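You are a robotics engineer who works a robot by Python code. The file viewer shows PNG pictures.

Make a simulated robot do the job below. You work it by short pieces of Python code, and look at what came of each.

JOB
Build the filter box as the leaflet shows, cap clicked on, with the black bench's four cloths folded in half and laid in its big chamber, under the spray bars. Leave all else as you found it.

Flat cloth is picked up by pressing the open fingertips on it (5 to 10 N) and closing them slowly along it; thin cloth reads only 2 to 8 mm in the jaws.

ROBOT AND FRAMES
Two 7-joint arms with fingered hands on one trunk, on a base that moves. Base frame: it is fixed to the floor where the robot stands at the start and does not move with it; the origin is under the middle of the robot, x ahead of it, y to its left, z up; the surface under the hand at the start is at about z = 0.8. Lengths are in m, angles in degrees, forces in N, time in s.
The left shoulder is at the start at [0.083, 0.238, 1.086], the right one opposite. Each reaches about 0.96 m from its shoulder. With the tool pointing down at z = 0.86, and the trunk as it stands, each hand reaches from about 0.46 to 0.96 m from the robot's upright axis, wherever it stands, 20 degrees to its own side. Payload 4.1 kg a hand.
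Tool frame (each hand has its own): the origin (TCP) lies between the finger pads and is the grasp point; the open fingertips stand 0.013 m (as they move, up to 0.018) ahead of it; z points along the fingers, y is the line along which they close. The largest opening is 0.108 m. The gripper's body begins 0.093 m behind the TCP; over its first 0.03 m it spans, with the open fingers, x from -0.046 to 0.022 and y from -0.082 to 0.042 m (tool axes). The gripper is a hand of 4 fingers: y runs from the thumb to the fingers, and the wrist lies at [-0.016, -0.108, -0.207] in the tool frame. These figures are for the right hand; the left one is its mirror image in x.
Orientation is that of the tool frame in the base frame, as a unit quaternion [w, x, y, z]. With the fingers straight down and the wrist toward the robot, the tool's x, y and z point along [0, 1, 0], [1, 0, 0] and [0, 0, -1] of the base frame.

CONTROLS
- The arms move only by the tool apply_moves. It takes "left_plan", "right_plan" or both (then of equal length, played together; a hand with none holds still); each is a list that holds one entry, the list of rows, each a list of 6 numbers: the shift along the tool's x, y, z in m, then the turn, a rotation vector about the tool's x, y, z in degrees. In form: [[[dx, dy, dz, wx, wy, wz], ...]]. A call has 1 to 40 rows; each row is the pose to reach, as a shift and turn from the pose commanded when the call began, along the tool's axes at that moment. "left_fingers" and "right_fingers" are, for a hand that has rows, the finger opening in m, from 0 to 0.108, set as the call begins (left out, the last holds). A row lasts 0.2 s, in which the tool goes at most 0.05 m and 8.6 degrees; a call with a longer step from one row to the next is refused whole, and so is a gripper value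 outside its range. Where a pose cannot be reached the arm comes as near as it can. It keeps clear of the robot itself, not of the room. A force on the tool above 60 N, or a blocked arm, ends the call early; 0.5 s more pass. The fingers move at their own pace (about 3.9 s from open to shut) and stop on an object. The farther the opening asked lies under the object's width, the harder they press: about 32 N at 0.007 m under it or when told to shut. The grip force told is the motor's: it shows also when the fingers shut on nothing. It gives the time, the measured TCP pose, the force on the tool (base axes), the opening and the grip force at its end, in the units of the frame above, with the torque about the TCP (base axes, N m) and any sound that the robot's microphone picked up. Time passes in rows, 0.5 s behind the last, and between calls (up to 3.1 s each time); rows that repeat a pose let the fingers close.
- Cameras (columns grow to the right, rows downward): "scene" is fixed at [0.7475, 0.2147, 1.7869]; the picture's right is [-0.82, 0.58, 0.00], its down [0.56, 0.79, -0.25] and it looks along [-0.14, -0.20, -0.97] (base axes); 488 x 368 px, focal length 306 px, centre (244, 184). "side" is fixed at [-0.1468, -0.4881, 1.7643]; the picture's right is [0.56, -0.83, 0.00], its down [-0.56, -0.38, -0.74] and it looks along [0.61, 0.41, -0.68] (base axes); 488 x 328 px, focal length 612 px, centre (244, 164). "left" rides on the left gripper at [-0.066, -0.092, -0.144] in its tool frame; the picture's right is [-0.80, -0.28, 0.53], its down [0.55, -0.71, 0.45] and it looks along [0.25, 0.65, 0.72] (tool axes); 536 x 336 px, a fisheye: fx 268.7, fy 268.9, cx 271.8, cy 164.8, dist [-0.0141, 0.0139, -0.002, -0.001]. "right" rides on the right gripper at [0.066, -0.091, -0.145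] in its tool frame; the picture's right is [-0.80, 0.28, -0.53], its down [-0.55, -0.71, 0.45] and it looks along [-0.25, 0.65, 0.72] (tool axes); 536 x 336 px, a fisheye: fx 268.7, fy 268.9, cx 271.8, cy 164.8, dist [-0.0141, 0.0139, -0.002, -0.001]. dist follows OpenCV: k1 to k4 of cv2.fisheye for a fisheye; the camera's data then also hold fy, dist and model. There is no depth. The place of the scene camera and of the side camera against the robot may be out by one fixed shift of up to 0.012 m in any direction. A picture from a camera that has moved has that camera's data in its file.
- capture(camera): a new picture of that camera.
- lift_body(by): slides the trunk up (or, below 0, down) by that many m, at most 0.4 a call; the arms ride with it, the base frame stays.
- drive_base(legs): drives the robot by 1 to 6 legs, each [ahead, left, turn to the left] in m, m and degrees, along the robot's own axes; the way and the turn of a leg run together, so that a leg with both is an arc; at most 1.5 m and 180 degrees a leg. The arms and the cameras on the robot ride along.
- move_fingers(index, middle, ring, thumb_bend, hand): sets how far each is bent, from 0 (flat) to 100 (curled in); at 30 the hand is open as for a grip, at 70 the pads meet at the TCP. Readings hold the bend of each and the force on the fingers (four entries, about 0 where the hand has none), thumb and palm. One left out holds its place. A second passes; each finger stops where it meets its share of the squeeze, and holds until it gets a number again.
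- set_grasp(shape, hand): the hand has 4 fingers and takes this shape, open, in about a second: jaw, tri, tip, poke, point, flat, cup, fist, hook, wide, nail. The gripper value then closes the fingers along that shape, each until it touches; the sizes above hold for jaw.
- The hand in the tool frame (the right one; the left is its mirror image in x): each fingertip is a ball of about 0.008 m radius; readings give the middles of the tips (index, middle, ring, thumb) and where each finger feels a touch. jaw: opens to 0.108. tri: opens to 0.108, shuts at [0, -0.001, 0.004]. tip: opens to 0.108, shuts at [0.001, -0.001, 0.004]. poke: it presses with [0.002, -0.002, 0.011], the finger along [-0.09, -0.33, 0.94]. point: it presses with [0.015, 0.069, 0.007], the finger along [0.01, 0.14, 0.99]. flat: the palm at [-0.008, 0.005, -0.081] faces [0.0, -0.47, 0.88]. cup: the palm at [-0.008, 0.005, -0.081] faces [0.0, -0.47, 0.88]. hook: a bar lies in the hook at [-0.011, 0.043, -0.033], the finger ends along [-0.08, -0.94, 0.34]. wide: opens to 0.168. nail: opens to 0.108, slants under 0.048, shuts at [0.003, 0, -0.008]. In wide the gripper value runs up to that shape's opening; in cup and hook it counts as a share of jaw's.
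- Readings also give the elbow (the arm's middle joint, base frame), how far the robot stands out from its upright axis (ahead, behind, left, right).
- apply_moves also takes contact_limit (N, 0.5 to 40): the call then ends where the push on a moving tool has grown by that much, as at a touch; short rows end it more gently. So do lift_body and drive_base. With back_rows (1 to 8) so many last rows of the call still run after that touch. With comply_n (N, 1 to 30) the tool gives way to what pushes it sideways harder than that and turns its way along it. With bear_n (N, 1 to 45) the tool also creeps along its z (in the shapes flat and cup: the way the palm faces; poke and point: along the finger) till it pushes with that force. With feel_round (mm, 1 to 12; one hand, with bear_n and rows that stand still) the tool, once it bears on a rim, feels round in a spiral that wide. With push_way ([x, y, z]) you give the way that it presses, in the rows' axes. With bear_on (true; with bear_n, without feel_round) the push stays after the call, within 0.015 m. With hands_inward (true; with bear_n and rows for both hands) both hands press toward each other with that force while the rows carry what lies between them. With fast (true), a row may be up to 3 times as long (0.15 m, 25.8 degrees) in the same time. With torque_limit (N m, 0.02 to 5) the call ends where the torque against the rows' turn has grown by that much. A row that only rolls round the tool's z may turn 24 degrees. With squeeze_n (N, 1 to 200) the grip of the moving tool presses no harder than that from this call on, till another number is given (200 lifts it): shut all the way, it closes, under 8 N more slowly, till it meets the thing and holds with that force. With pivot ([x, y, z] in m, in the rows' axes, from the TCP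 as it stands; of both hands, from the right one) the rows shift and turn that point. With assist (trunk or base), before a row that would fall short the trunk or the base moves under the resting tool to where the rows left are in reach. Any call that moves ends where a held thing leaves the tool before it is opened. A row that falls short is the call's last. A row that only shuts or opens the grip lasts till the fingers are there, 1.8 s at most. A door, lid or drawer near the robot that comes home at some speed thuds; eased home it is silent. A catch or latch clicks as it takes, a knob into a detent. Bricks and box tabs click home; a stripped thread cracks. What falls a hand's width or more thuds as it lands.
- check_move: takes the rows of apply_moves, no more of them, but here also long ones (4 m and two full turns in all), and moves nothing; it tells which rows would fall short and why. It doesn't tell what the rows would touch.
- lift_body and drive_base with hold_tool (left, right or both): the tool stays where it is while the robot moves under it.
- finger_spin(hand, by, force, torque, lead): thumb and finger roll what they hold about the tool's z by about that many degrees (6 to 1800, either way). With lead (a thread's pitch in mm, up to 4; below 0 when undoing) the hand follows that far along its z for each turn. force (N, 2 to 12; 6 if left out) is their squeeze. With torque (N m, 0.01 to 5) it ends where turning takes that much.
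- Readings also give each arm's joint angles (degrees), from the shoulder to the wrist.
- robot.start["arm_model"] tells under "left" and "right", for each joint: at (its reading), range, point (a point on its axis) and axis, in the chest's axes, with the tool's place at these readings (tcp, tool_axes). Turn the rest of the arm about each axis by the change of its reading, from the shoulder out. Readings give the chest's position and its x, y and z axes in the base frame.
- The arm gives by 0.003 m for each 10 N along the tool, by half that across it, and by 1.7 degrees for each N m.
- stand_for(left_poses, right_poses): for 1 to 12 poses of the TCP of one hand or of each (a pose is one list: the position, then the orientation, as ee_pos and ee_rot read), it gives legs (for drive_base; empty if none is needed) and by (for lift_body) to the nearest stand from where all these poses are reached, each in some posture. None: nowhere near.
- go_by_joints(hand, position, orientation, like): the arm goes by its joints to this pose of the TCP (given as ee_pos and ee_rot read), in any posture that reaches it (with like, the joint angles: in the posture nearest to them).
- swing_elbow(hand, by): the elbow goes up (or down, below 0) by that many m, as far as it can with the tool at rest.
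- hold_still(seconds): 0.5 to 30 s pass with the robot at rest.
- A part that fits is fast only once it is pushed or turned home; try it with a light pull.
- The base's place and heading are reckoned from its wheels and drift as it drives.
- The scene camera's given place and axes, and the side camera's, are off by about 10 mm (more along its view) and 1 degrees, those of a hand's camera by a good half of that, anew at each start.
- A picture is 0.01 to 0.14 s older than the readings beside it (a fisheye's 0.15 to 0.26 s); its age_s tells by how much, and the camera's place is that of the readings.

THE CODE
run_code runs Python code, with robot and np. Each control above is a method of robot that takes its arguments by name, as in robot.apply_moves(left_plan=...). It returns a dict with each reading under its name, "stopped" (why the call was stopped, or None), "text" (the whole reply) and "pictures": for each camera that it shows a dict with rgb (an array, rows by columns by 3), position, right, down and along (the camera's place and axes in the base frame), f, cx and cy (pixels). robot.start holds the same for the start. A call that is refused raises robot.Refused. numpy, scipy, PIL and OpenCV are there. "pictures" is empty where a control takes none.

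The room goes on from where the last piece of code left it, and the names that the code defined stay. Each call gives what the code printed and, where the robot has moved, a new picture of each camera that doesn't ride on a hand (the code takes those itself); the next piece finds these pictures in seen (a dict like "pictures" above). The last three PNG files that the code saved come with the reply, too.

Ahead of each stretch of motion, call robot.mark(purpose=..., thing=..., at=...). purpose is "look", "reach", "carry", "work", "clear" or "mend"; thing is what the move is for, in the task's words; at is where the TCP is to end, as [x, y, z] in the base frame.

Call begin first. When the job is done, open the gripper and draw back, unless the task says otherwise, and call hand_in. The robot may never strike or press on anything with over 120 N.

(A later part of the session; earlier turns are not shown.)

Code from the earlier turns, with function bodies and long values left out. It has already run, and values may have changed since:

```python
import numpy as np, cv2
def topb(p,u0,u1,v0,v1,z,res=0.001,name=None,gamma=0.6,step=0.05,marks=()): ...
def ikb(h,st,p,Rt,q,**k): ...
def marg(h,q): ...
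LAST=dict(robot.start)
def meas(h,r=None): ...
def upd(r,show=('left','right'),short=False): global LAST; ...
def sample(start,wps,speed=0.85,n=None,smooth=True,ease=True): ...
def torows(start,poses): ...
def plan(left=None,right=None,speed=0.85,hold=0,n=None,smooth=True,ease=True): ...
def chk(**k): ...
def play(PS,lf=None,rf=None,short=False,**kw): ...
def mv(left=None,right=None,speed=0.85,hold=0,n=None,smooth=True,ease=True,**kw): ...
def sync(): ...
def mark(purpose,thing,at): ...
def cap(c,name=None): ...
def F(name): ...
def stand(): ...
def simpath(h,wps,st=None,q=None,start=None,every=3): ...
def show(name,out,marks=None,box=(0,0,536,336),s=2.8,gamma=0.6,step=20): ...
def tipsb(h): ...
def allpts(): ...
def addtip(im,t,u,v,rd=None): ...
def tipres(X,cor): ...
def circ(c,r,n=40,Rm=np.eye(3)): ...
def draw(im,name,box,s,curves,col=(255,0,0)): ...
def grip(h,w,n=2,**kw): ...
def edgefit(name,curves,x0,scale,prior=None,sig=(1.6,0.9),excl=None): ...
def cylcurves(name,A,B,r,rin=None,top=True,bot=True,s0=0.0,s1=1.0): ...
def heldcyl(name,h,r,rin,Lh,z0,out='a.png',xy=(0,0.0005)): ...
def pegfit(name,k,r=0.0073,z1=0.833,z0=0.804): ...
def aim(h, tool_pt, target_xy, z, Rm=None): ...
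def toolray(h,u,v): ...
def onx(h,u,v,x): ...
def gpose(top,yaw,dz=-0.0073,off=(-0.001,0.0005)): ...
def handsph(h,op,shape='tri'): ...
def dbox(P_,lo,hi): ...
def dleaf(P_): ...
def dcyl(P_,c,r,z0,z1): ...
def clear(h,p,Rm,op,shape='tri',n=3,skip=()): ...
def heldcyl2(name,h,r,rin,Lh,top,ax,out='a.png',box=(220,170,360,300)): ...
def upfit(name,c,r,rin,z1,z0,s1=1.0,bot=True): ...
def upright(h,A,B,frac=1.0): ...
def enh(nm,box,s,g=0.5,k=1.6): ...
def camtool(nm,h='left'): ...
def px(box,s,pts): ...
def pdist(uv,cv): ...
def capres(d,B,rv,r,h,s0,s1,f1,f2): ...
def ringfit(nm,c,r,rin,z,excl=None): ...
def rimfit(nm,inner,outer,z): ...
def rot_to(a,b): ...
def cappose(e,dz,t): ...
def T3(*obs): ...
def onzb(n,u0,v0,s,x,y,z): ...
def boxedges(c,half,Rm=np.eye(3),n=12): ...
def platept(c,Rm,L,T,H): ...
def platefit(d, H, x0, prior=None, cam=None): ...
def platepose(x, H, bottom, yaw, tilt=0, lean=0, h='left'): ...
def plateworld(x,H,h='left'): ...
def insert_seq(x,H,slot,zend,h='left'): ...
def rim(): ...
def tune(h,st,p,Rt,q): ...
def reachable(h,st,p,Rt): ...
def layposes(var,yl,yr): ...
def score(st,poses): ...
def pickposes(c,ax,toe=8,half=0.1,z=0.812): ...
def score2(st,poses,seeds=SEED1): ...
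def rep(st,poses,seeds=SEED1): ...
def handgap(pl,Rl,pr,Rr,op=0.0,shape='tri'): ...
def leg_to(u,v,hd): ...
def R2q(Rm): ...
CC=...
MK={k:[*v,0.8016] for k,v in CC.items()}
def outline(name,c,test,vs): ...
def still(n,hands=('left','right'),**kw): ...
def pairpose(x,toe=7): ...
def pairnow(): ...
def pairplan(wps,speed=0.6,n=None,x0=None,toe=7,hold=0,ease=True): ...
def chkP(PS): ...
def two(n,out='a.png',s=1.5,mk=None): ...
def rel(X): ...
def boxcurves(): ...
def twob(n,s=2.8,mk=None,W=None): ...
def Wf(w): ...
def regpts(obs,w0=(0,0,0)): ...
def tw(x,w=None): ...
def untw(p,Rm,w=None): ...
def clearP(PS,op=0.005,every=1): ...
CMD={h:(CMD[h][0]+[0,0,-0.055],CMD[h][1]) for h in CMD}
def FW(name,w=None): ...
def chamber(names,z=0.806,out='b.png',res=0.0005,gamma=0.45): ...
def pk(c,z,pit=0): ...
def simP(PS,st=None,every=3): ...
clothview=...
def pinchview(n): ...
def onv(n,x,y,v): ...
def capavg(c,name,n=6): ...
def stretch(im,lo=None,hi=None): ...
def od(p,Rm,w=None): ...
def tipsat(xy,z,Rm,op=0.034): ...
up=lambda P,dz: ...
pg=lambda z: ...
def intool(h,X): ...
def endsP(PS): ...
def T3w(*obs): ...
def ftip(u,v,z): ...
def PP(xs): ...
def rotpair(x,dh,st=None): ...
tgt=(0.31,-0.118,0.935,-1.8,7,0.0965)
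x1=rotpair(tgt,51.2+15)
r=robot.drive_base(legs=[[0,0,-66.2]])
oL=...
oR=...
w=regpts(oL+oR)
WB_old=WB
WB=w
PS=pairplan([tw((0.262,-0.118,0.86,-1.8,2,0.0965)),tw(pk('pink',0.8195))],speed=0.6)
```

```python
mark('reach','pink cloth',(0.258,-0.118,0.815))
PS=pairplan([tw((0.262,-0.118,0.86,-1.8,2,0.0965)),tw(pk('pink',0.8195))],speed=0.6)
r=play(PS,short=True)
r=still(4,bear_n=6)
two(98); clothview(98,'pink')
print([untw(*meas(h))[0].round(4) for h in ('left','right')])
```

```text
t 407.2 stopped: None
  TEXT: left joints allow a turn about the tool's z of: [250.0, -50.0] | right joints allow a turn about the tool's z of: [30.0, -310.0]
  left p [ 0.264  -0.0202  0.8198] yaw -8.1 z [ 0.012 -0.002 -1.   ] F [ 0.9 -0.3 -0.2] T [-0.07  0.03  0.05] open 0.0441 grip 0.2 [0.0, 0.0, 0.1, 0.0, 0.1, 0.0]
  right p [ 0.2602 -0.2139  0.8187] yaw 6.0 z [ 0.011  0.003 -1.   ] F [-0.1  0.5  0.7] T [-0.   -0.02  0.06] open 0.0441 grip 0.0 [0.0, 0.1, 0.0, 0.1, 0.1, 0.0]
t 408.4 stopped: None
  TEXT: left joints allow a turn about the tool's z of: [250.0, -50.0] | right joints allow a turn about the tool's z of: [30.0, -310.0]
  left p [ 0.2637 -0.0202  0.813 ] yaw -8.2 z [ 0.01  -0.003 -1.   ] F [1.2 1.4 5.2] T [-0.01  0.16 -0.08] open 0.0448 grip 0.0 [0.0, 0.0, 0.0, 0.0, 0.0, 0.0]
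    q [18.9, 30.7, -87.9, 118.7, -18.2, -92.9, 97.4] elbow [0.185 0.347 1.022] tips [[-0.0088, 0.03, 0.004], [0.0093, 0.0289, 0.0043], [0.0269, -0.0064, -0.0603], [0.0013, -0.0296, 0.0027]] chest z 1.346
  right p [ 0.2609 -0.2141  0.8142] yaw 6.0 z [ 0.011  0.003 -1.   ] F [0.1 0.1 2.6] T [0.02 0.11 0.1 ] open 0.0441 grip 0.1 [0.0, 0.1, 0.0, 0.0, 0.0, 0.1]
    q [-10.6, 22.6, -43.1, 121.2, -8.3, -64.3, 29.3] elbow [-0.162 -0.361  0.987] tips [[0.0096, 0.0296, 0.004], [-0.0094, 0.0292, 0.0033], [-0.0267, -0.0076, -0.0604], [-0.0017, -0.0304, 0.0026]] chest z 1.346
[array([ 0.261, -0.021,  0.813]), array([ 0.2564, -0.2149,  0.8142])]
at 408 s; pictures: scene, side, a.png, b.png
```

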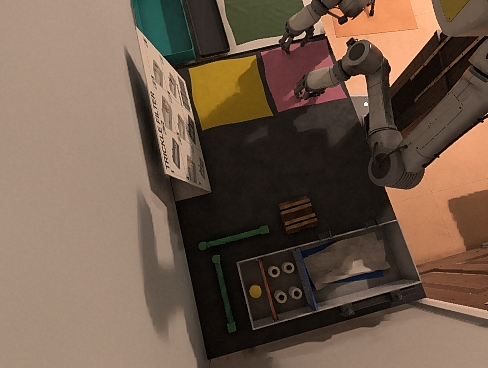

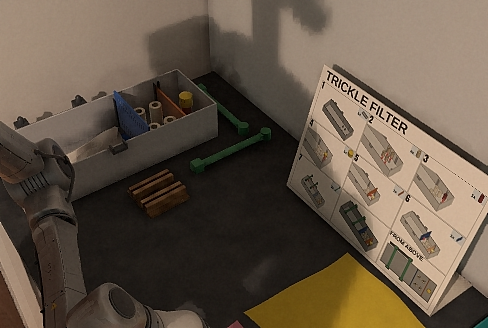

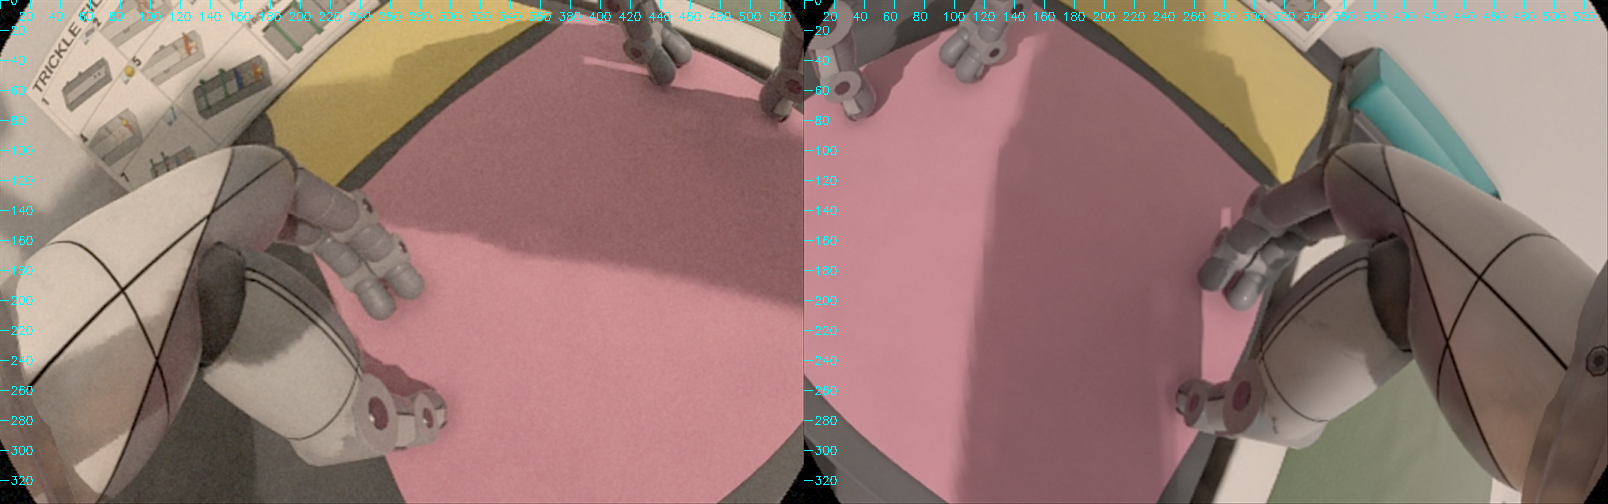

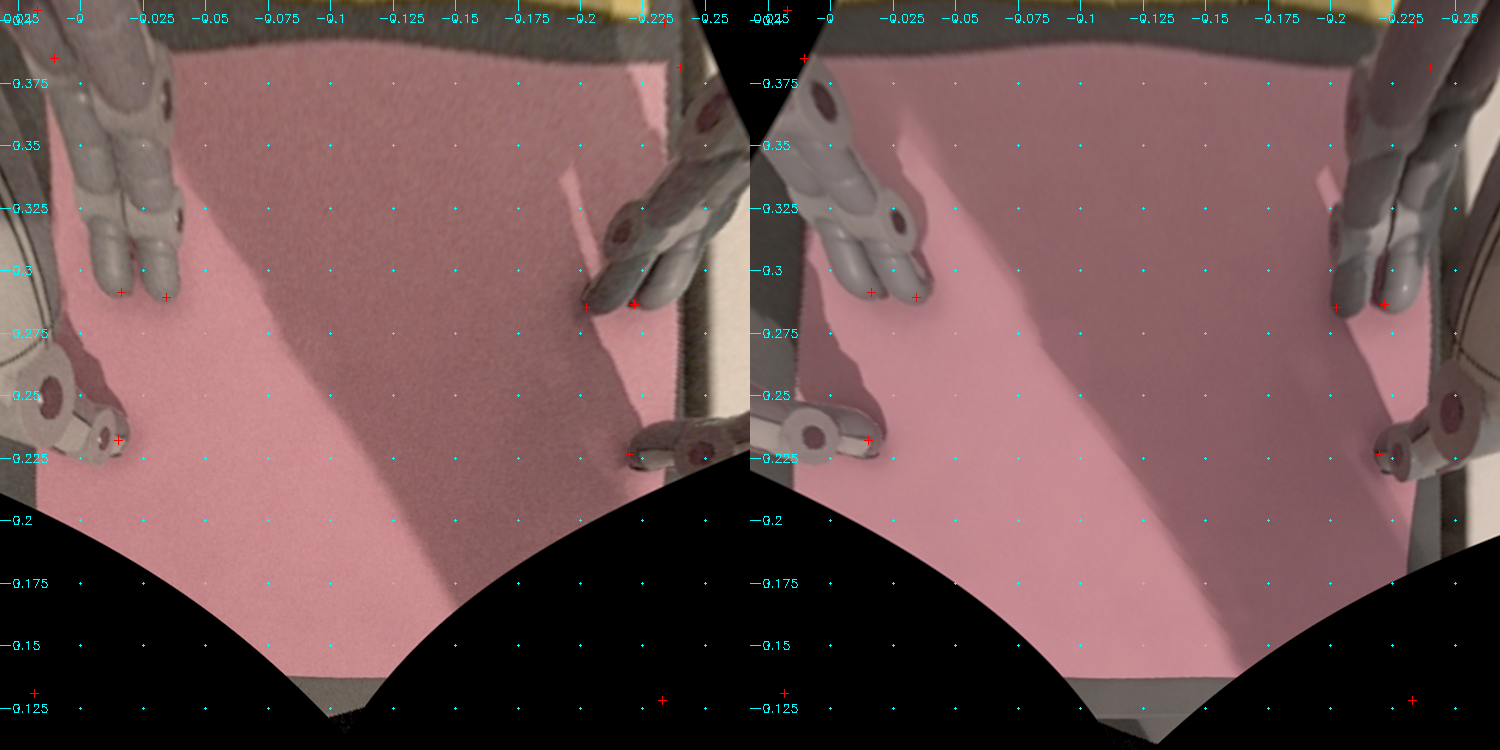

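```python
mark('work','pink cloth',(0.258,-0.118,0.813))
r=still(3,bear_n=6.5,short=True)
r=still(10,lf=0.0,rf=0.0,squeeze_n=7.5,bear_n=6)
pinchview(99)
```

```text
t 409.5 stopped: None
  TEXT: left joints allow a turn about the tool's z of: [250.0, -50.0] | right joints allow a turn about the tool's z of: [30.0, -310.0]
  left p [ 0.2638 -0.0203  0.8134] yaw -8.3 z [ 0.007 -0.003 -1.   ] F [1.5 2.2 8.1] T [-0.07  0.22 -0.13] open 0.0418 grip 0.0 [0.0, 0.1, 0.0, 0.1, 0.2, 0.1]
  right p [ 0.261  -0.214   0.8143] yaw 6.0 z [ 0.007  0.    -1.   ] F [ 0.6 -0.2  8.4] T [-0.05  0.22  0.08] open 0.0429 grip 0.1 [0.0, 0.0, 0.0, 0.0, 0.0, 0.0]
t 413.8 stopped: None
  TEXT: left joints allow a turn about the tool's z of: [250.0, -50.0] | right joints allow a turn about the tool's z of: [30.0, -310.0]
  left p [ 0.2627 -0.0202  0.8124] yaw -8.3 z [ 0.009 -0.005 -1.   ] F [-2.6 -0.2  5.2] T [-0.03 -0.07  0.1 ] open 0.0053 grip 7.1 [0.1, 0.0, 0.0, 0.0, 0.0, 0.0]
    q [18.8, 30.8, -87.7, 118.7, -18.1, -92.6, 97.3] elbow [0.185 0.347 1.022] tips [[-0.0089, 0.0118, 0.0022], [0.0087, 0.0051, 0.0033], [0.0269, -0.0048, -0.0714], [-0.0013, -0.007, 0.0019]] chest z 1.3459
  right p [ 0.2591 -0.214   0.8135] yaw 6.0 z [ 0.007  0.003 -1.   ] F [-3.9 -0.1  7.5] T [0.03 0.06 0.13] open 0.0 grip 7.6 [0.1, 0.1, 0.1, 0.0, 0.1, 0.0]
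    q [-10.7, 22.6, -43.1, 121.1, -8.2, -64.3, 29.3] elbow [-0.162 -0.361  0.987] tips [[0.0086, -0.0019, 0.0034], [-0.01, -0.0005, 0.0022], [-0.0266, -0.0045, -0.0714], [0.0005, -0.0126, 0.0024]] chest z 1.3459
at 414 s; pictures: scene, side, a.png, b.png
```

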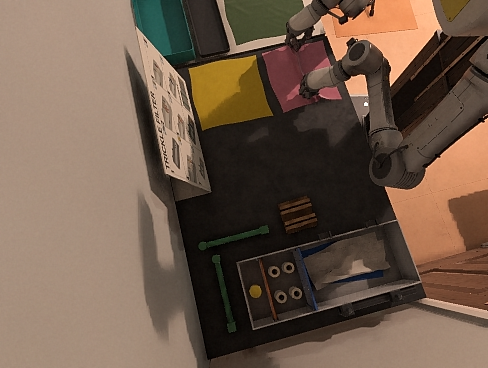

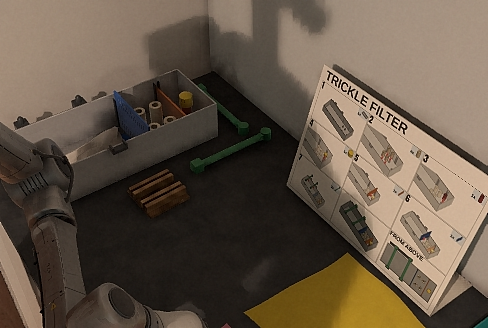

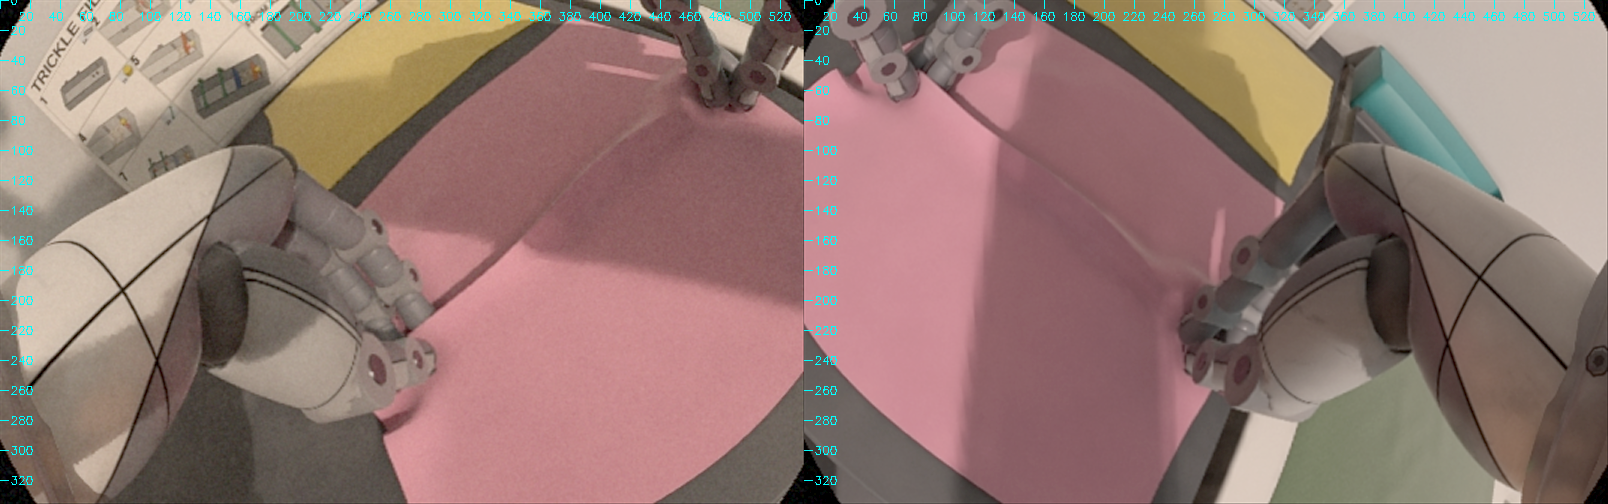

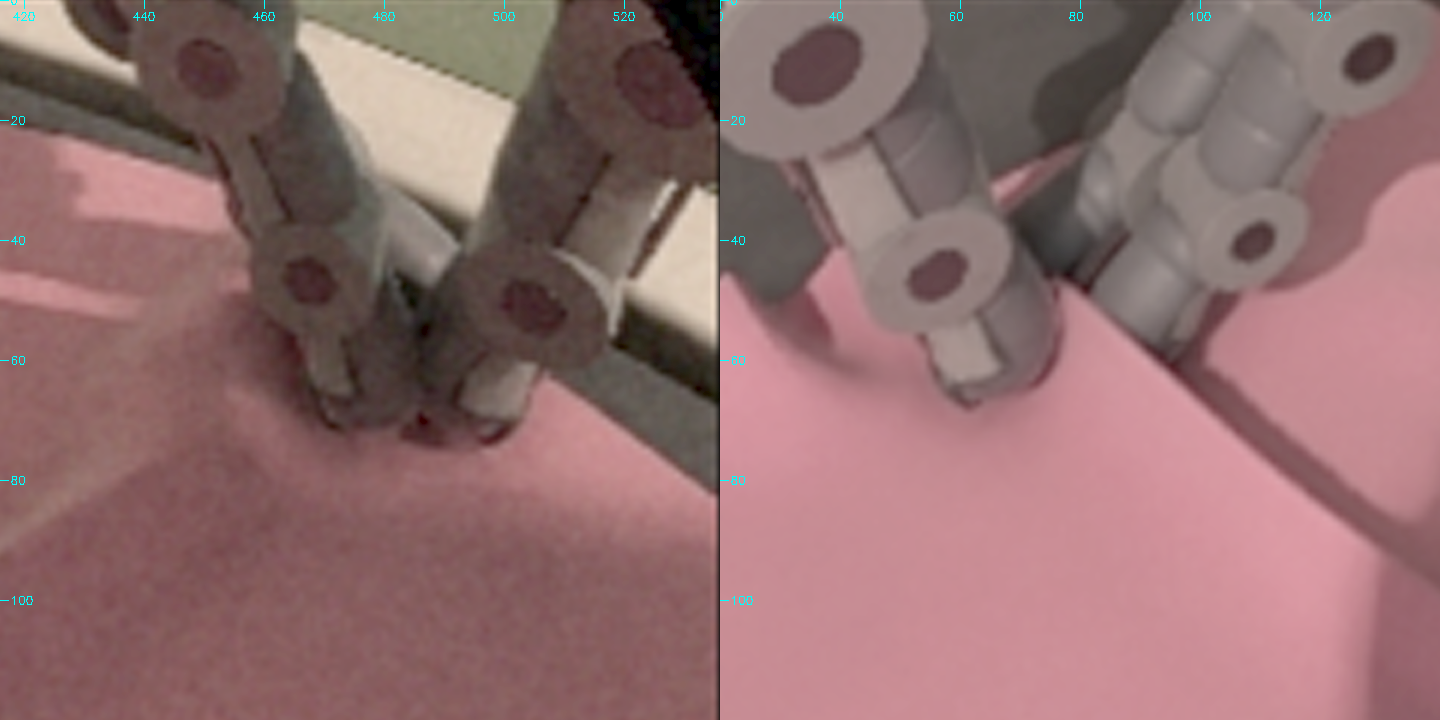

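```python
mark('mend','pink cloth',(0.256,-0.214,0.835))
PR=pairpose(tw(pk('pink',0.836)))['right']
PS=plan(right=[PR],n=2)
r=play(PS,short=True)
r=play({'right':[CMD['right']]*4},rf=0.04,short=True)
pinchview(100); clothview(100,'pink',out='c.png')
```

```text
t 415.1 stopped: stopped in row 2 (right hand): the held thing left the tool; the commanded pose is now the measured one
  TEXT: right joints allow a turn about the tool's z of: [30.0, -310.0] | stopped in row 2 (right hand): the held thing left the tool; the commanded pose is now the measured one
  right p [ 0.2609 -0.2139  0.8333] yaw 5.6 z [ 0.012 -0.003 -1.   ] F [-0.1  0.7 -2.4] T [ 0.14 -0.29  0.03] open 0.0 grip 7.3 [0.1, 0.1, 0.0, 0.0, 0.0, 0.1]
t 417.2 stopped: None
  TEXT: right joints allow a turn about the tool's z of: [30.0, -310.0]
  right p [ 0.2605 -0.2138  0.8332] yaw 5.6 z [ 0.012 -0.003 -1.   ] F [ 0.1  1.1 -2. ] T [ 0.07 -0.23 -0.02] open 0.0395 grip 0.2 [0.1, 0.0, 0.0, 0.1, 0.0, 0.1]
at 417 s; pictures: scene, side, a.png, b.png, c.png
```

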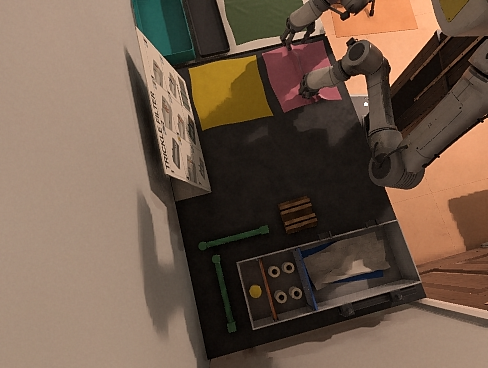

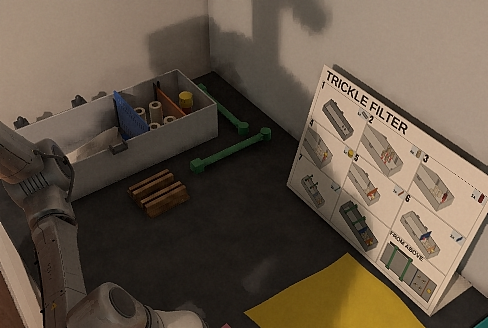

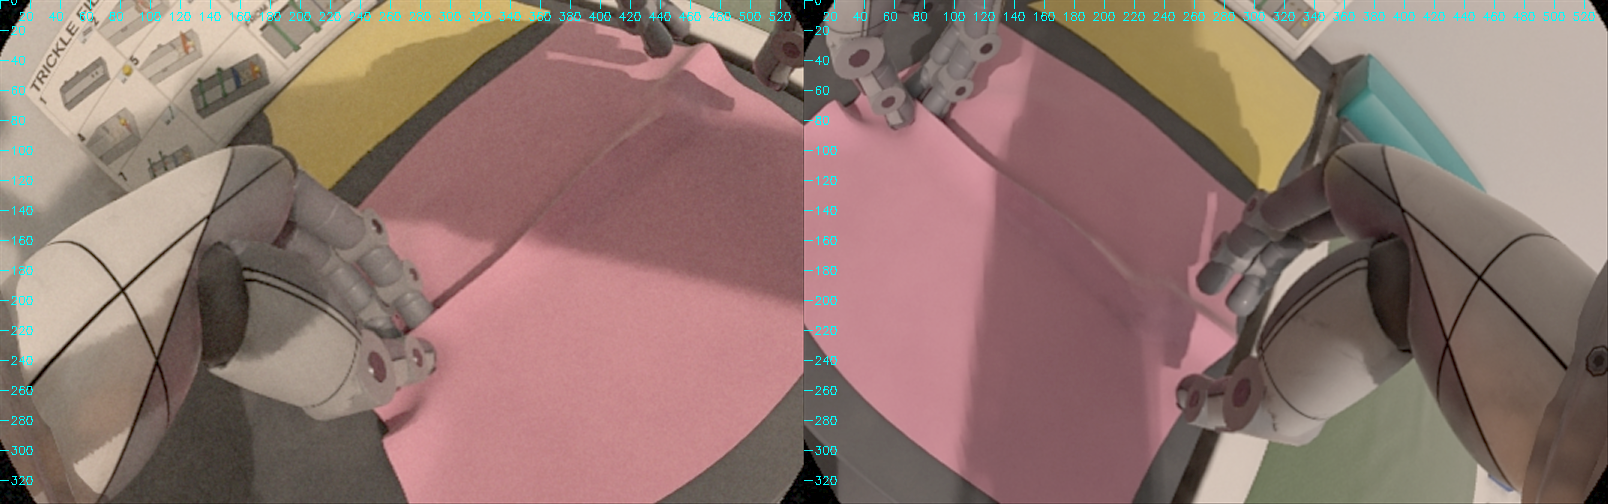

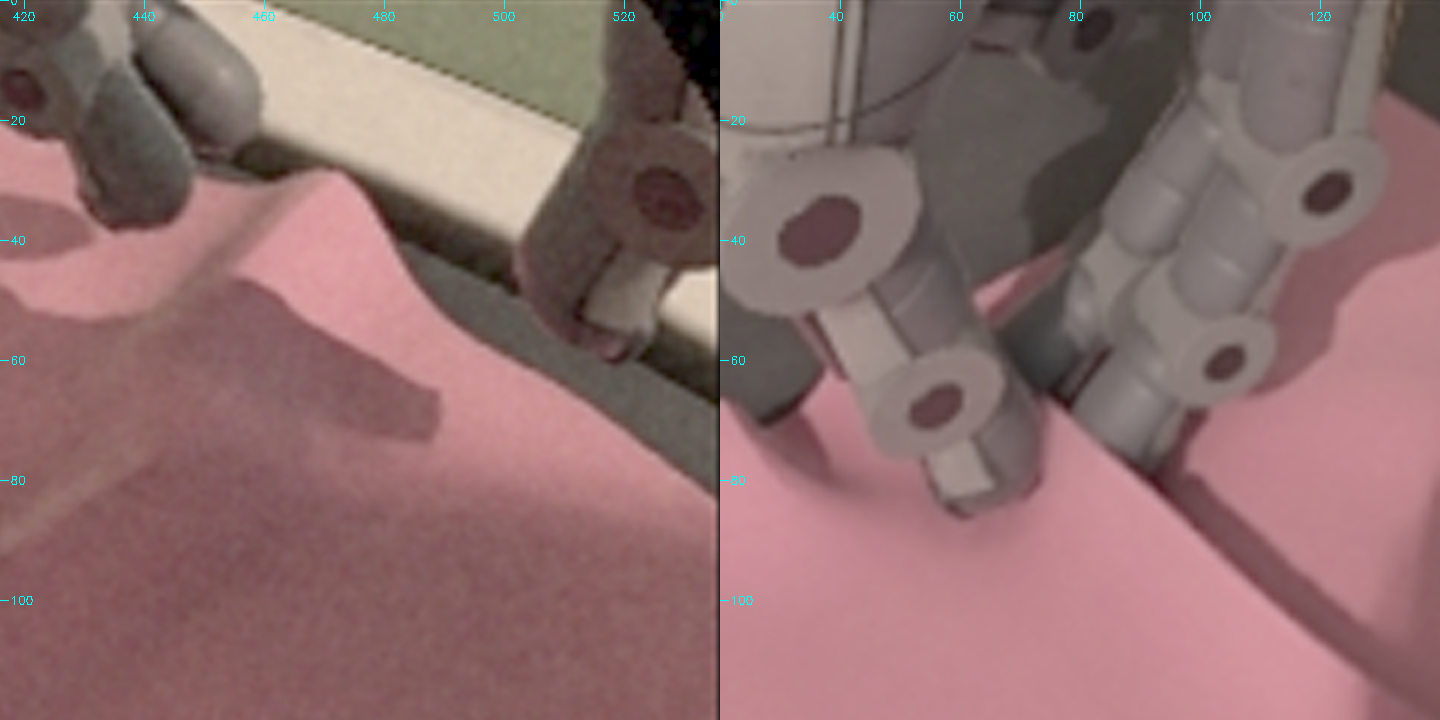

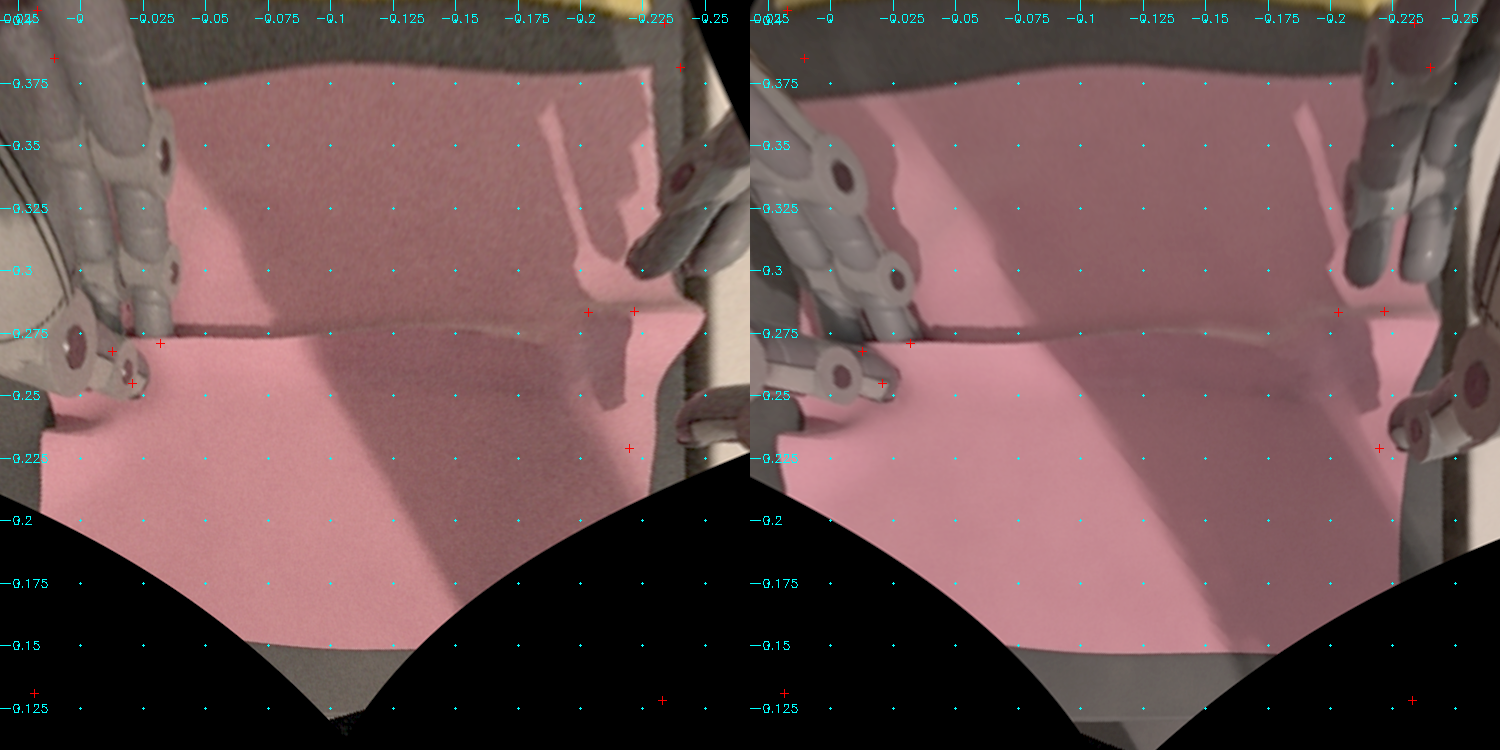

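```python
ap,e=T3w(('L100',416,0,6,333,170),('R100',0,0,1.5,1238-804,340)); print(ap,e)
u=float(np.clip(ap[0],0.264,0.272))
mark('mend','pink cloth',(u,-0.209,0.814))
Rm=pairpose(pk('pink',0.82))['right'][1]
r=mv(right=[od((u,-0.209,0.827),Rm),od((u,-0.209,0.8155),Rm)],n=4,short=True)
r=still(3,('right',),bear_n=5,short=True)
r=still(8,('right',),rf=0.0,squeeze_n=7.5,bear_n=5)
pinchview(101)
```

```text
[ 0.2771 -0.2414  0.8083] 0.7
t 418.5 stopped: None
  TEXT: right joints allow a turn about the tool's z of: [30.0, -310.0]
  right p [ 0.2761 -0.2079  0.8158] yaw 5.6 z [ 0.012 -0.003 -1.   ] F [-0.1 -1.   0.7] T [ 0.33 -0.02  0.23] open 0.0395 grip 0.1 [0.0, 0.1, 0.0, 0.1, 0.0, 0.1]
t 419.6 stopped: None
  TEXT: right joints allow a turn about the tool's z of: [30.0, -310.0]
  right p [ 0.2759 -0.208   0.814 ] yaw 5.7 z [ 0.011 -0.002 -1.   ] F [-0.7 -1.5  7.2] T [0.29 0.01 0.22] open 0.041 grip 0.1 [0.0, 0.0, 0.0, 0.0, 0.0, 0.0]
t 423.7 stopped: None
  TEXT: right joints allow a turn about the tool's z of: [30.0, -310.0]
  right p [ 0.2761 -0.2079  0.8146] yaw 5.7 z [ 0.012 -0.003 -1.   ] F [-0.5 -1.3  5.1] T [ 0.24 -0.07  0.19] open 0.0 grip 7.2 [0.0, 0.2, 0.0, 0.0, 0.0, 0.0]
    q [-8.8, 20.7, -43.1, 119.5, -8.7, -65.3, 29.2] elbow [-0.147 -0.353  0.982] tips [[0.0088, -0.0005, 0.0043], [-0.0086, -0.001, 0.0031], [-0.0268, -0.0036, -0.0704], [-0.0002, -0.0167, 0.0022]] chest z 1.3459
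at 424 s; pictures: scene, side, a.png, b.png
```

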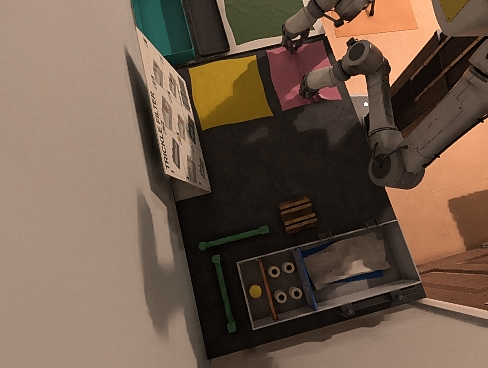

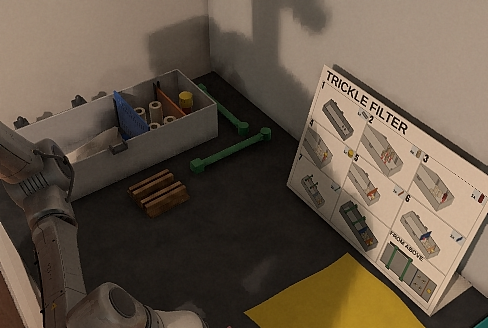

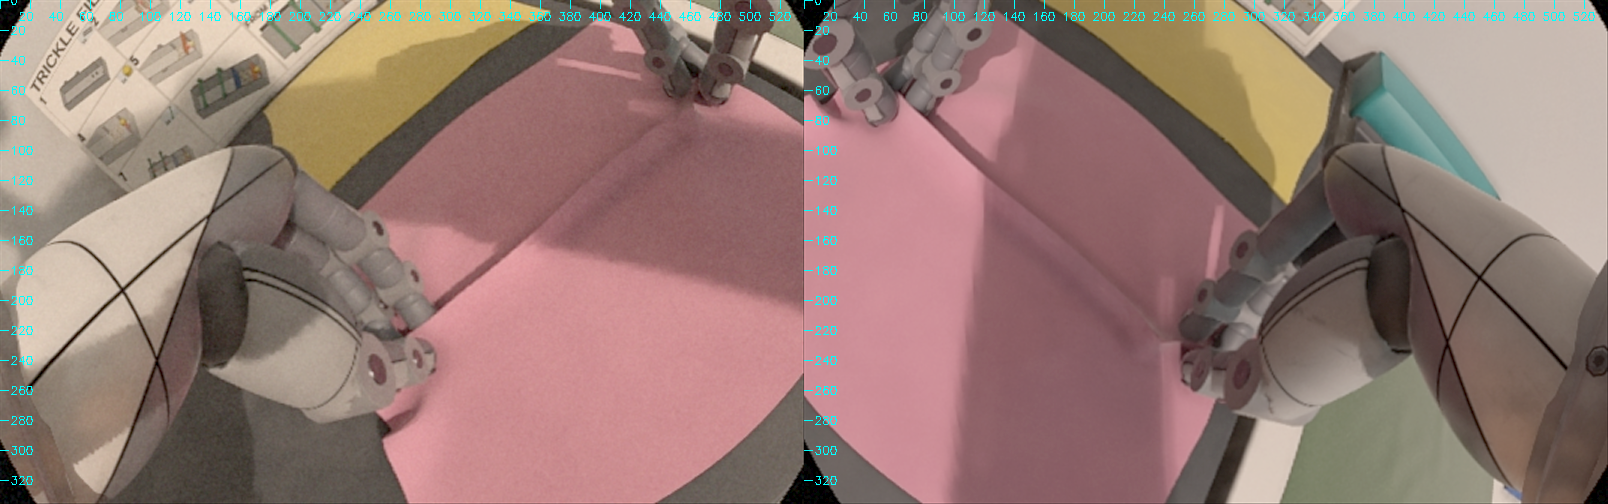

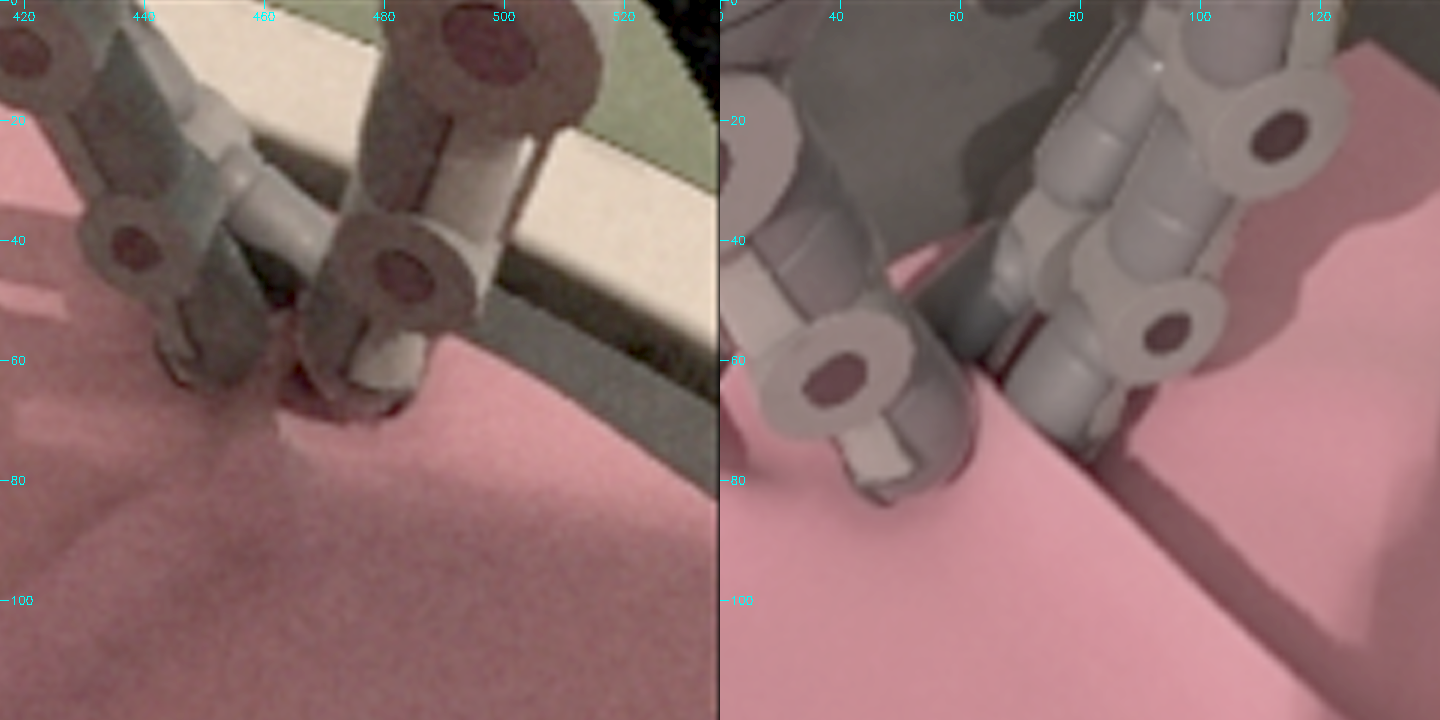

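```python
mark('work','pink cloth',(0.266,-0.115,0.845))
sync()
r=mv(left=[up(CMD['left'],0.03)],right=[up(CMD['right'],0.029)],n=4)
pinchview(102); clothview(102,'pink',out='c.png')
```

```text
t 425.0 stopped: None
  TEXT: left joints allow a turn about the tool's z of: [250.0, -50.0] | right joints allow a turn about the tool's z of: [30.0, -310.0]
  left p [ 0.2634 -0.0201  0.8426] yaw -8.3 z [ 0.005 -0.004 -1.   ] F [ 1.  -1.  -1.5] T [-0.1  -0.15  0.17] open 0.0038 grip 7.5 [0.0, 0.0, 0.0, 0.0, 0.0, 0.0]
    q [19.0, 30.7, -86.2, 123.7, -17.2, -97.0, 94.6] elbow [0.188 0.347 1.023] tips [[-0.0097, 0.0106, 0.0027], [0.0096, 0.0048, 0.0032], [0.0269, -0.0048, -0.0714], [-0.0013, -0.0062, 0.002]] chest z 1.3458
  right p [ 0.2761 -0.2079  0.8418] yaw 5.7 z [ 0.012 -0.003 -1.   ] F [ 0.4 -0.  -0.7] T [ 0.18 -0.05  0.02] open 0.0 grip 7.9 [0.1, 0.0, 0.0, 0.0, 0.1, 0.1]
    q [-8.0, 20.9, -42.9, 124.0, -7.8, -70.2, 28.7] elbow [-0.142 -0.355  0.981] tips [[0.0092, 0.0004, 0.0029], [-0.0086, -0.001, 0.0031], [-0.0268, -0.0036, -0.0704], [0.0002, -0.016, 0.0033]] chest z 1.3458
at 426 s; pictures: scene, side, a.png, b.png, c.png
```

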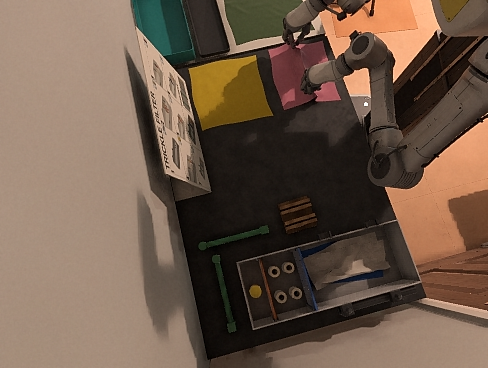

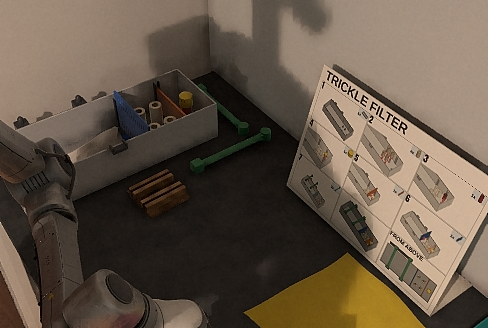

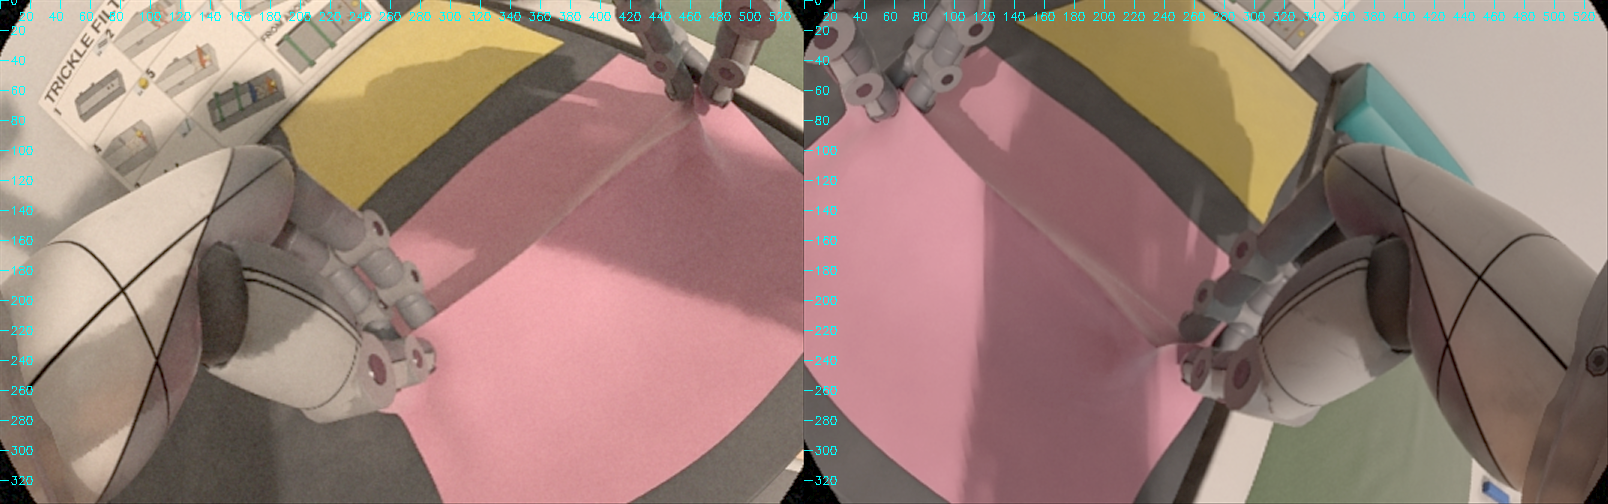

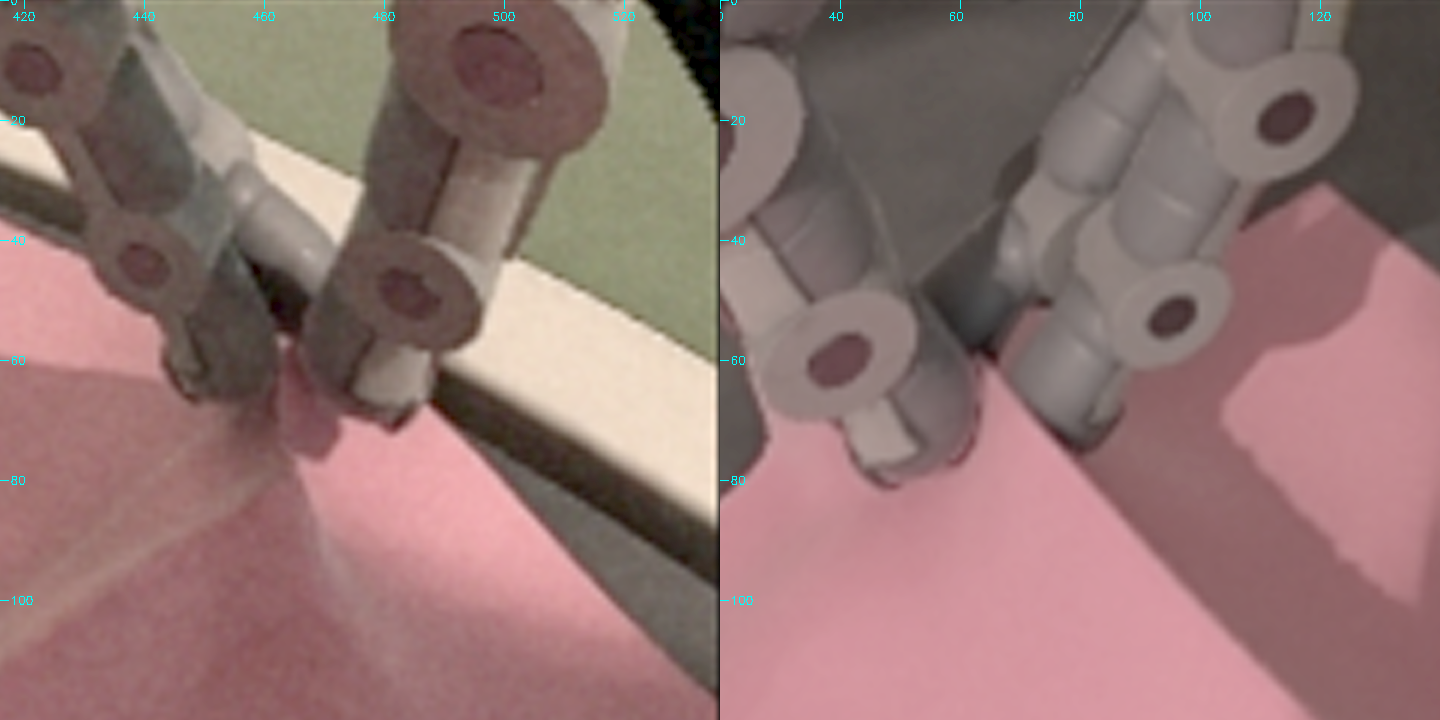

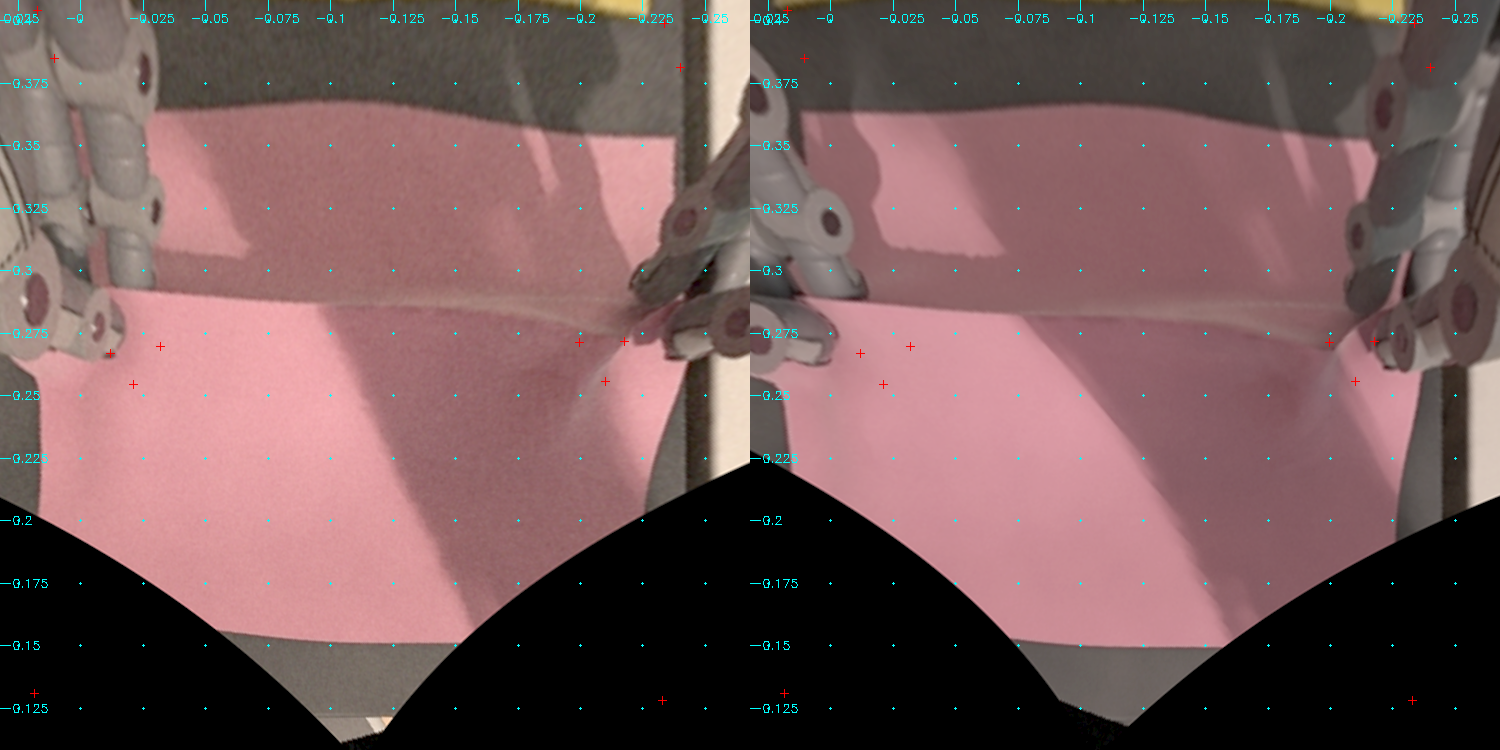

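```python
x0=pairnow(); print(x0)
H=0.094
lift=[(0.272,-0.113,0.90,2,3,H),(0.315,-0.112,0.955,0,9,H),(0.35,-0.11,0.975,0,12,H)]
PS1=pairplan(lift,speed=0.55); simP(PS1,every=2)
st2=(-0.0977,0.001,51.2,0.264)
xa=rotpair(lift[-1],51.2+12.4); print(np.round(xa,3))
WB0=WB_old
PS2=pairplan([tw(x,WB0) for x in [(0.28,0.40,1.045,80,19,H),(0.32,0.485,1.05,90,19,H),(0.32,0.492,0.99,90,9,H),(0.32,0.494,0.955,90,3,H)]],x0=np.array(xa),speed=0.55)
for h in PS2:
    q=np.radians(LAST[h+'_joint angles'])
    for p,Rm in PS1[h]: q,ep,er,pts=ikb(h,stand(),p,Rm,q,it=18,null=0.1,margin=0.01)
    for i,(p,Rm) in enumerate(PS2[h]):
        q,ep,er,pts=ikb(h,st2,p,Rm,q,it=18,null=0.1,margin=0.01)
        if i%2==0: print(h,i,p.round(3),'err %.3f %.1f'%(ep,er),'marg %.0f'%marg(h,q),np.degrees(q).round(),'elb',pts[3].round(2))
```

```text
[ 0.26954664 -0.11414049  0.84315     4.00951213  0.01398943  0.09401173]
left 0 [ 0.264 -0.02   0.853] err 0.000 0.0 marg 14 [  15.   27.  -82.  123.  -20. -101.   92.] elb [0.16 0.33 1.01]
left 2 [ 0.268 -0.019  0.895] err 0.000 0.0 marg 11 [  11.   24.  -77.  128.  -25. -104.   82.] elb [0.14 0.33 0.99]
left 4 [ 0.292 -0.018  0.935] err 0.000 0.0 marg 11 [   9.   21.  -70.  131.  -28. -104.   71.] elb [0.12 0.31 0.99]
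left 6 [ 0.329 -0.017  0.965] err 0.000 0.0 marg 13 [   9.   18.  -63.  131.  -30. -102.   62.] elb [0.12 0.29 0.98]
left 8 [ 0.35  -0.016  0.975] err 0.000 0.0 marg 14 [  7.  16. -58. 130. -31. -99.  56.] elb [0.1  0.28 0.98]
right 0 [ 0.276 -0.208  0.853] err 0.000 0.0 marg 18 [ -6.  25. -44. 126.  -3. -70.  27.] elb [-0.13 -0.38  0.99]
right 2 [ 0.275 -0.207  0.895] err 0.000 0.0 marg 11 [ -5.  27. -45. 133.  -5. -75.  31.] elb [-0.12 -0.39  0.99]
right 4 [ 0.293 -0.206  0.935] err 0.000 0.0 marg 8 [ -1.  27. -46. 136.  -7. -78.  34.] elb [-0.1  -0.4   0.99]
right 6 [ 0.329 -0.205  0.965] err 0.000 0.0 marg 9 [  4.  27. -45. 135.  -6. -79.  36.] elb [-0.06 -0.41  1.  ]
right 8 [ 0.35  -0.204  0.975] err 0.000 0.0 marg 10 [  7.  27. -45. 134.  -6. -79.  37.] elb [-0.04 -0.41  1.  ]
[ 0.201  0.353  0.975 63.6   12.     0.094]
left 0 [0.123 0.393 0.982] err 0.000 0.0 marg 15 [  7.  13. -56. 129. -34. -99.  54.] elb [-0.24  0.29  0.97]
left 2 [0.15  0.393 1.011] err 0.000 0.0 marg 13 [   8.    4.  -54.  125.  -42. -102.   51.] elb [-0.19  0.26  0.97]
left 4 [0.18  0.402 1.037] err 0.000 0.0 marg 12 [  11.   -4.  -51.  119.  -48. -103.   50.] elb [-0.14  0.24  0.98]
left 6 [0.207 0.422 1.047] err 0.000 0.0 marg 12 [  15.   -9.  -47.  111.  -52. -103.   52.] elb [-0.1   0.24  0.99]
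left 8 [0.225 0.455 1.049] err 0.000 0.0 marg 12 [  20.  -11.  -42.  104.  -51. -103.   54.] elb [-0.07  0.25  1.  ]
left 10 [0.235 0.483 1.033] err 0.000 0.0 marg 12 [  23.  -10.  -37.   99.  -47. -103.   57.] elb [-0.06  0.27  1.01]
left 12 [0.235 0.487 0.981] err 0.000 0.0 marg 14 [  22.   -9.  -35.   97.  -38. -101.   60.] elb [-0.07  0.27  1.  ]
left 14 [0.235 0.489 0.955] err 0.000 0.0 marg 14 [  22.   -7.  -35.   95.  -32. -101.   63.] elb [-0.08  0.28  1.  ]
right 0 [0.293 0.313 0.982] err 0.000 0.0 marg 10 [  9.  29. -45. 134.  -4. -77.  37.] elb [ 0.31 -0.13  1.01]
right 2 [0.326 0.329 1.011] err 0.000 0.0 marg 9 [ 13.  35. -41. 135.   6. -72.  36.] elb [ 0.36 -0.13  1.04]
right 4 [0.362 0.356 1.037] err 0.000 0.0 marg 13 [ 19.  42. -39. 131.  17. -63.  33.] elb [ 0.41 -0.12  1.07]
right 6 [0.393 0.397 1.047] err 0.000 0.0 marg 21 [ 27.  45. -40. 123.  29. -54.  28.] elb [ 0.44 -0.1   1.11]
right 8 [0.413 0.445 1.049] err 0.000 0.0 marg 31 [ 35.  45. -43. 113.  39. -48.  21.] elb [ 0.46 -0.06  1.14]
right 10 [0.423 0.482 1.033] err 0.000 0.0 marg 40 [ 42.  43. -47. 104.  46. -46.  16.] elb [ 0.46 -0.02  1.16]
right 12 [0.423 0.486 0.981] err 0.000 0.0 marg 47 [ 45.  40. -53.  97.  49. -49.  14.] elb [0.46 0.01 1.16]
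right 14 [0.423 0.487 0.955] err 0.000 0.0 marg 51 [ 47.  38. -55.  93.  51. -50.  13.] elb [0.46 0.03 1.16]
at 426 s; pictures: none, as the robot has not moved
```

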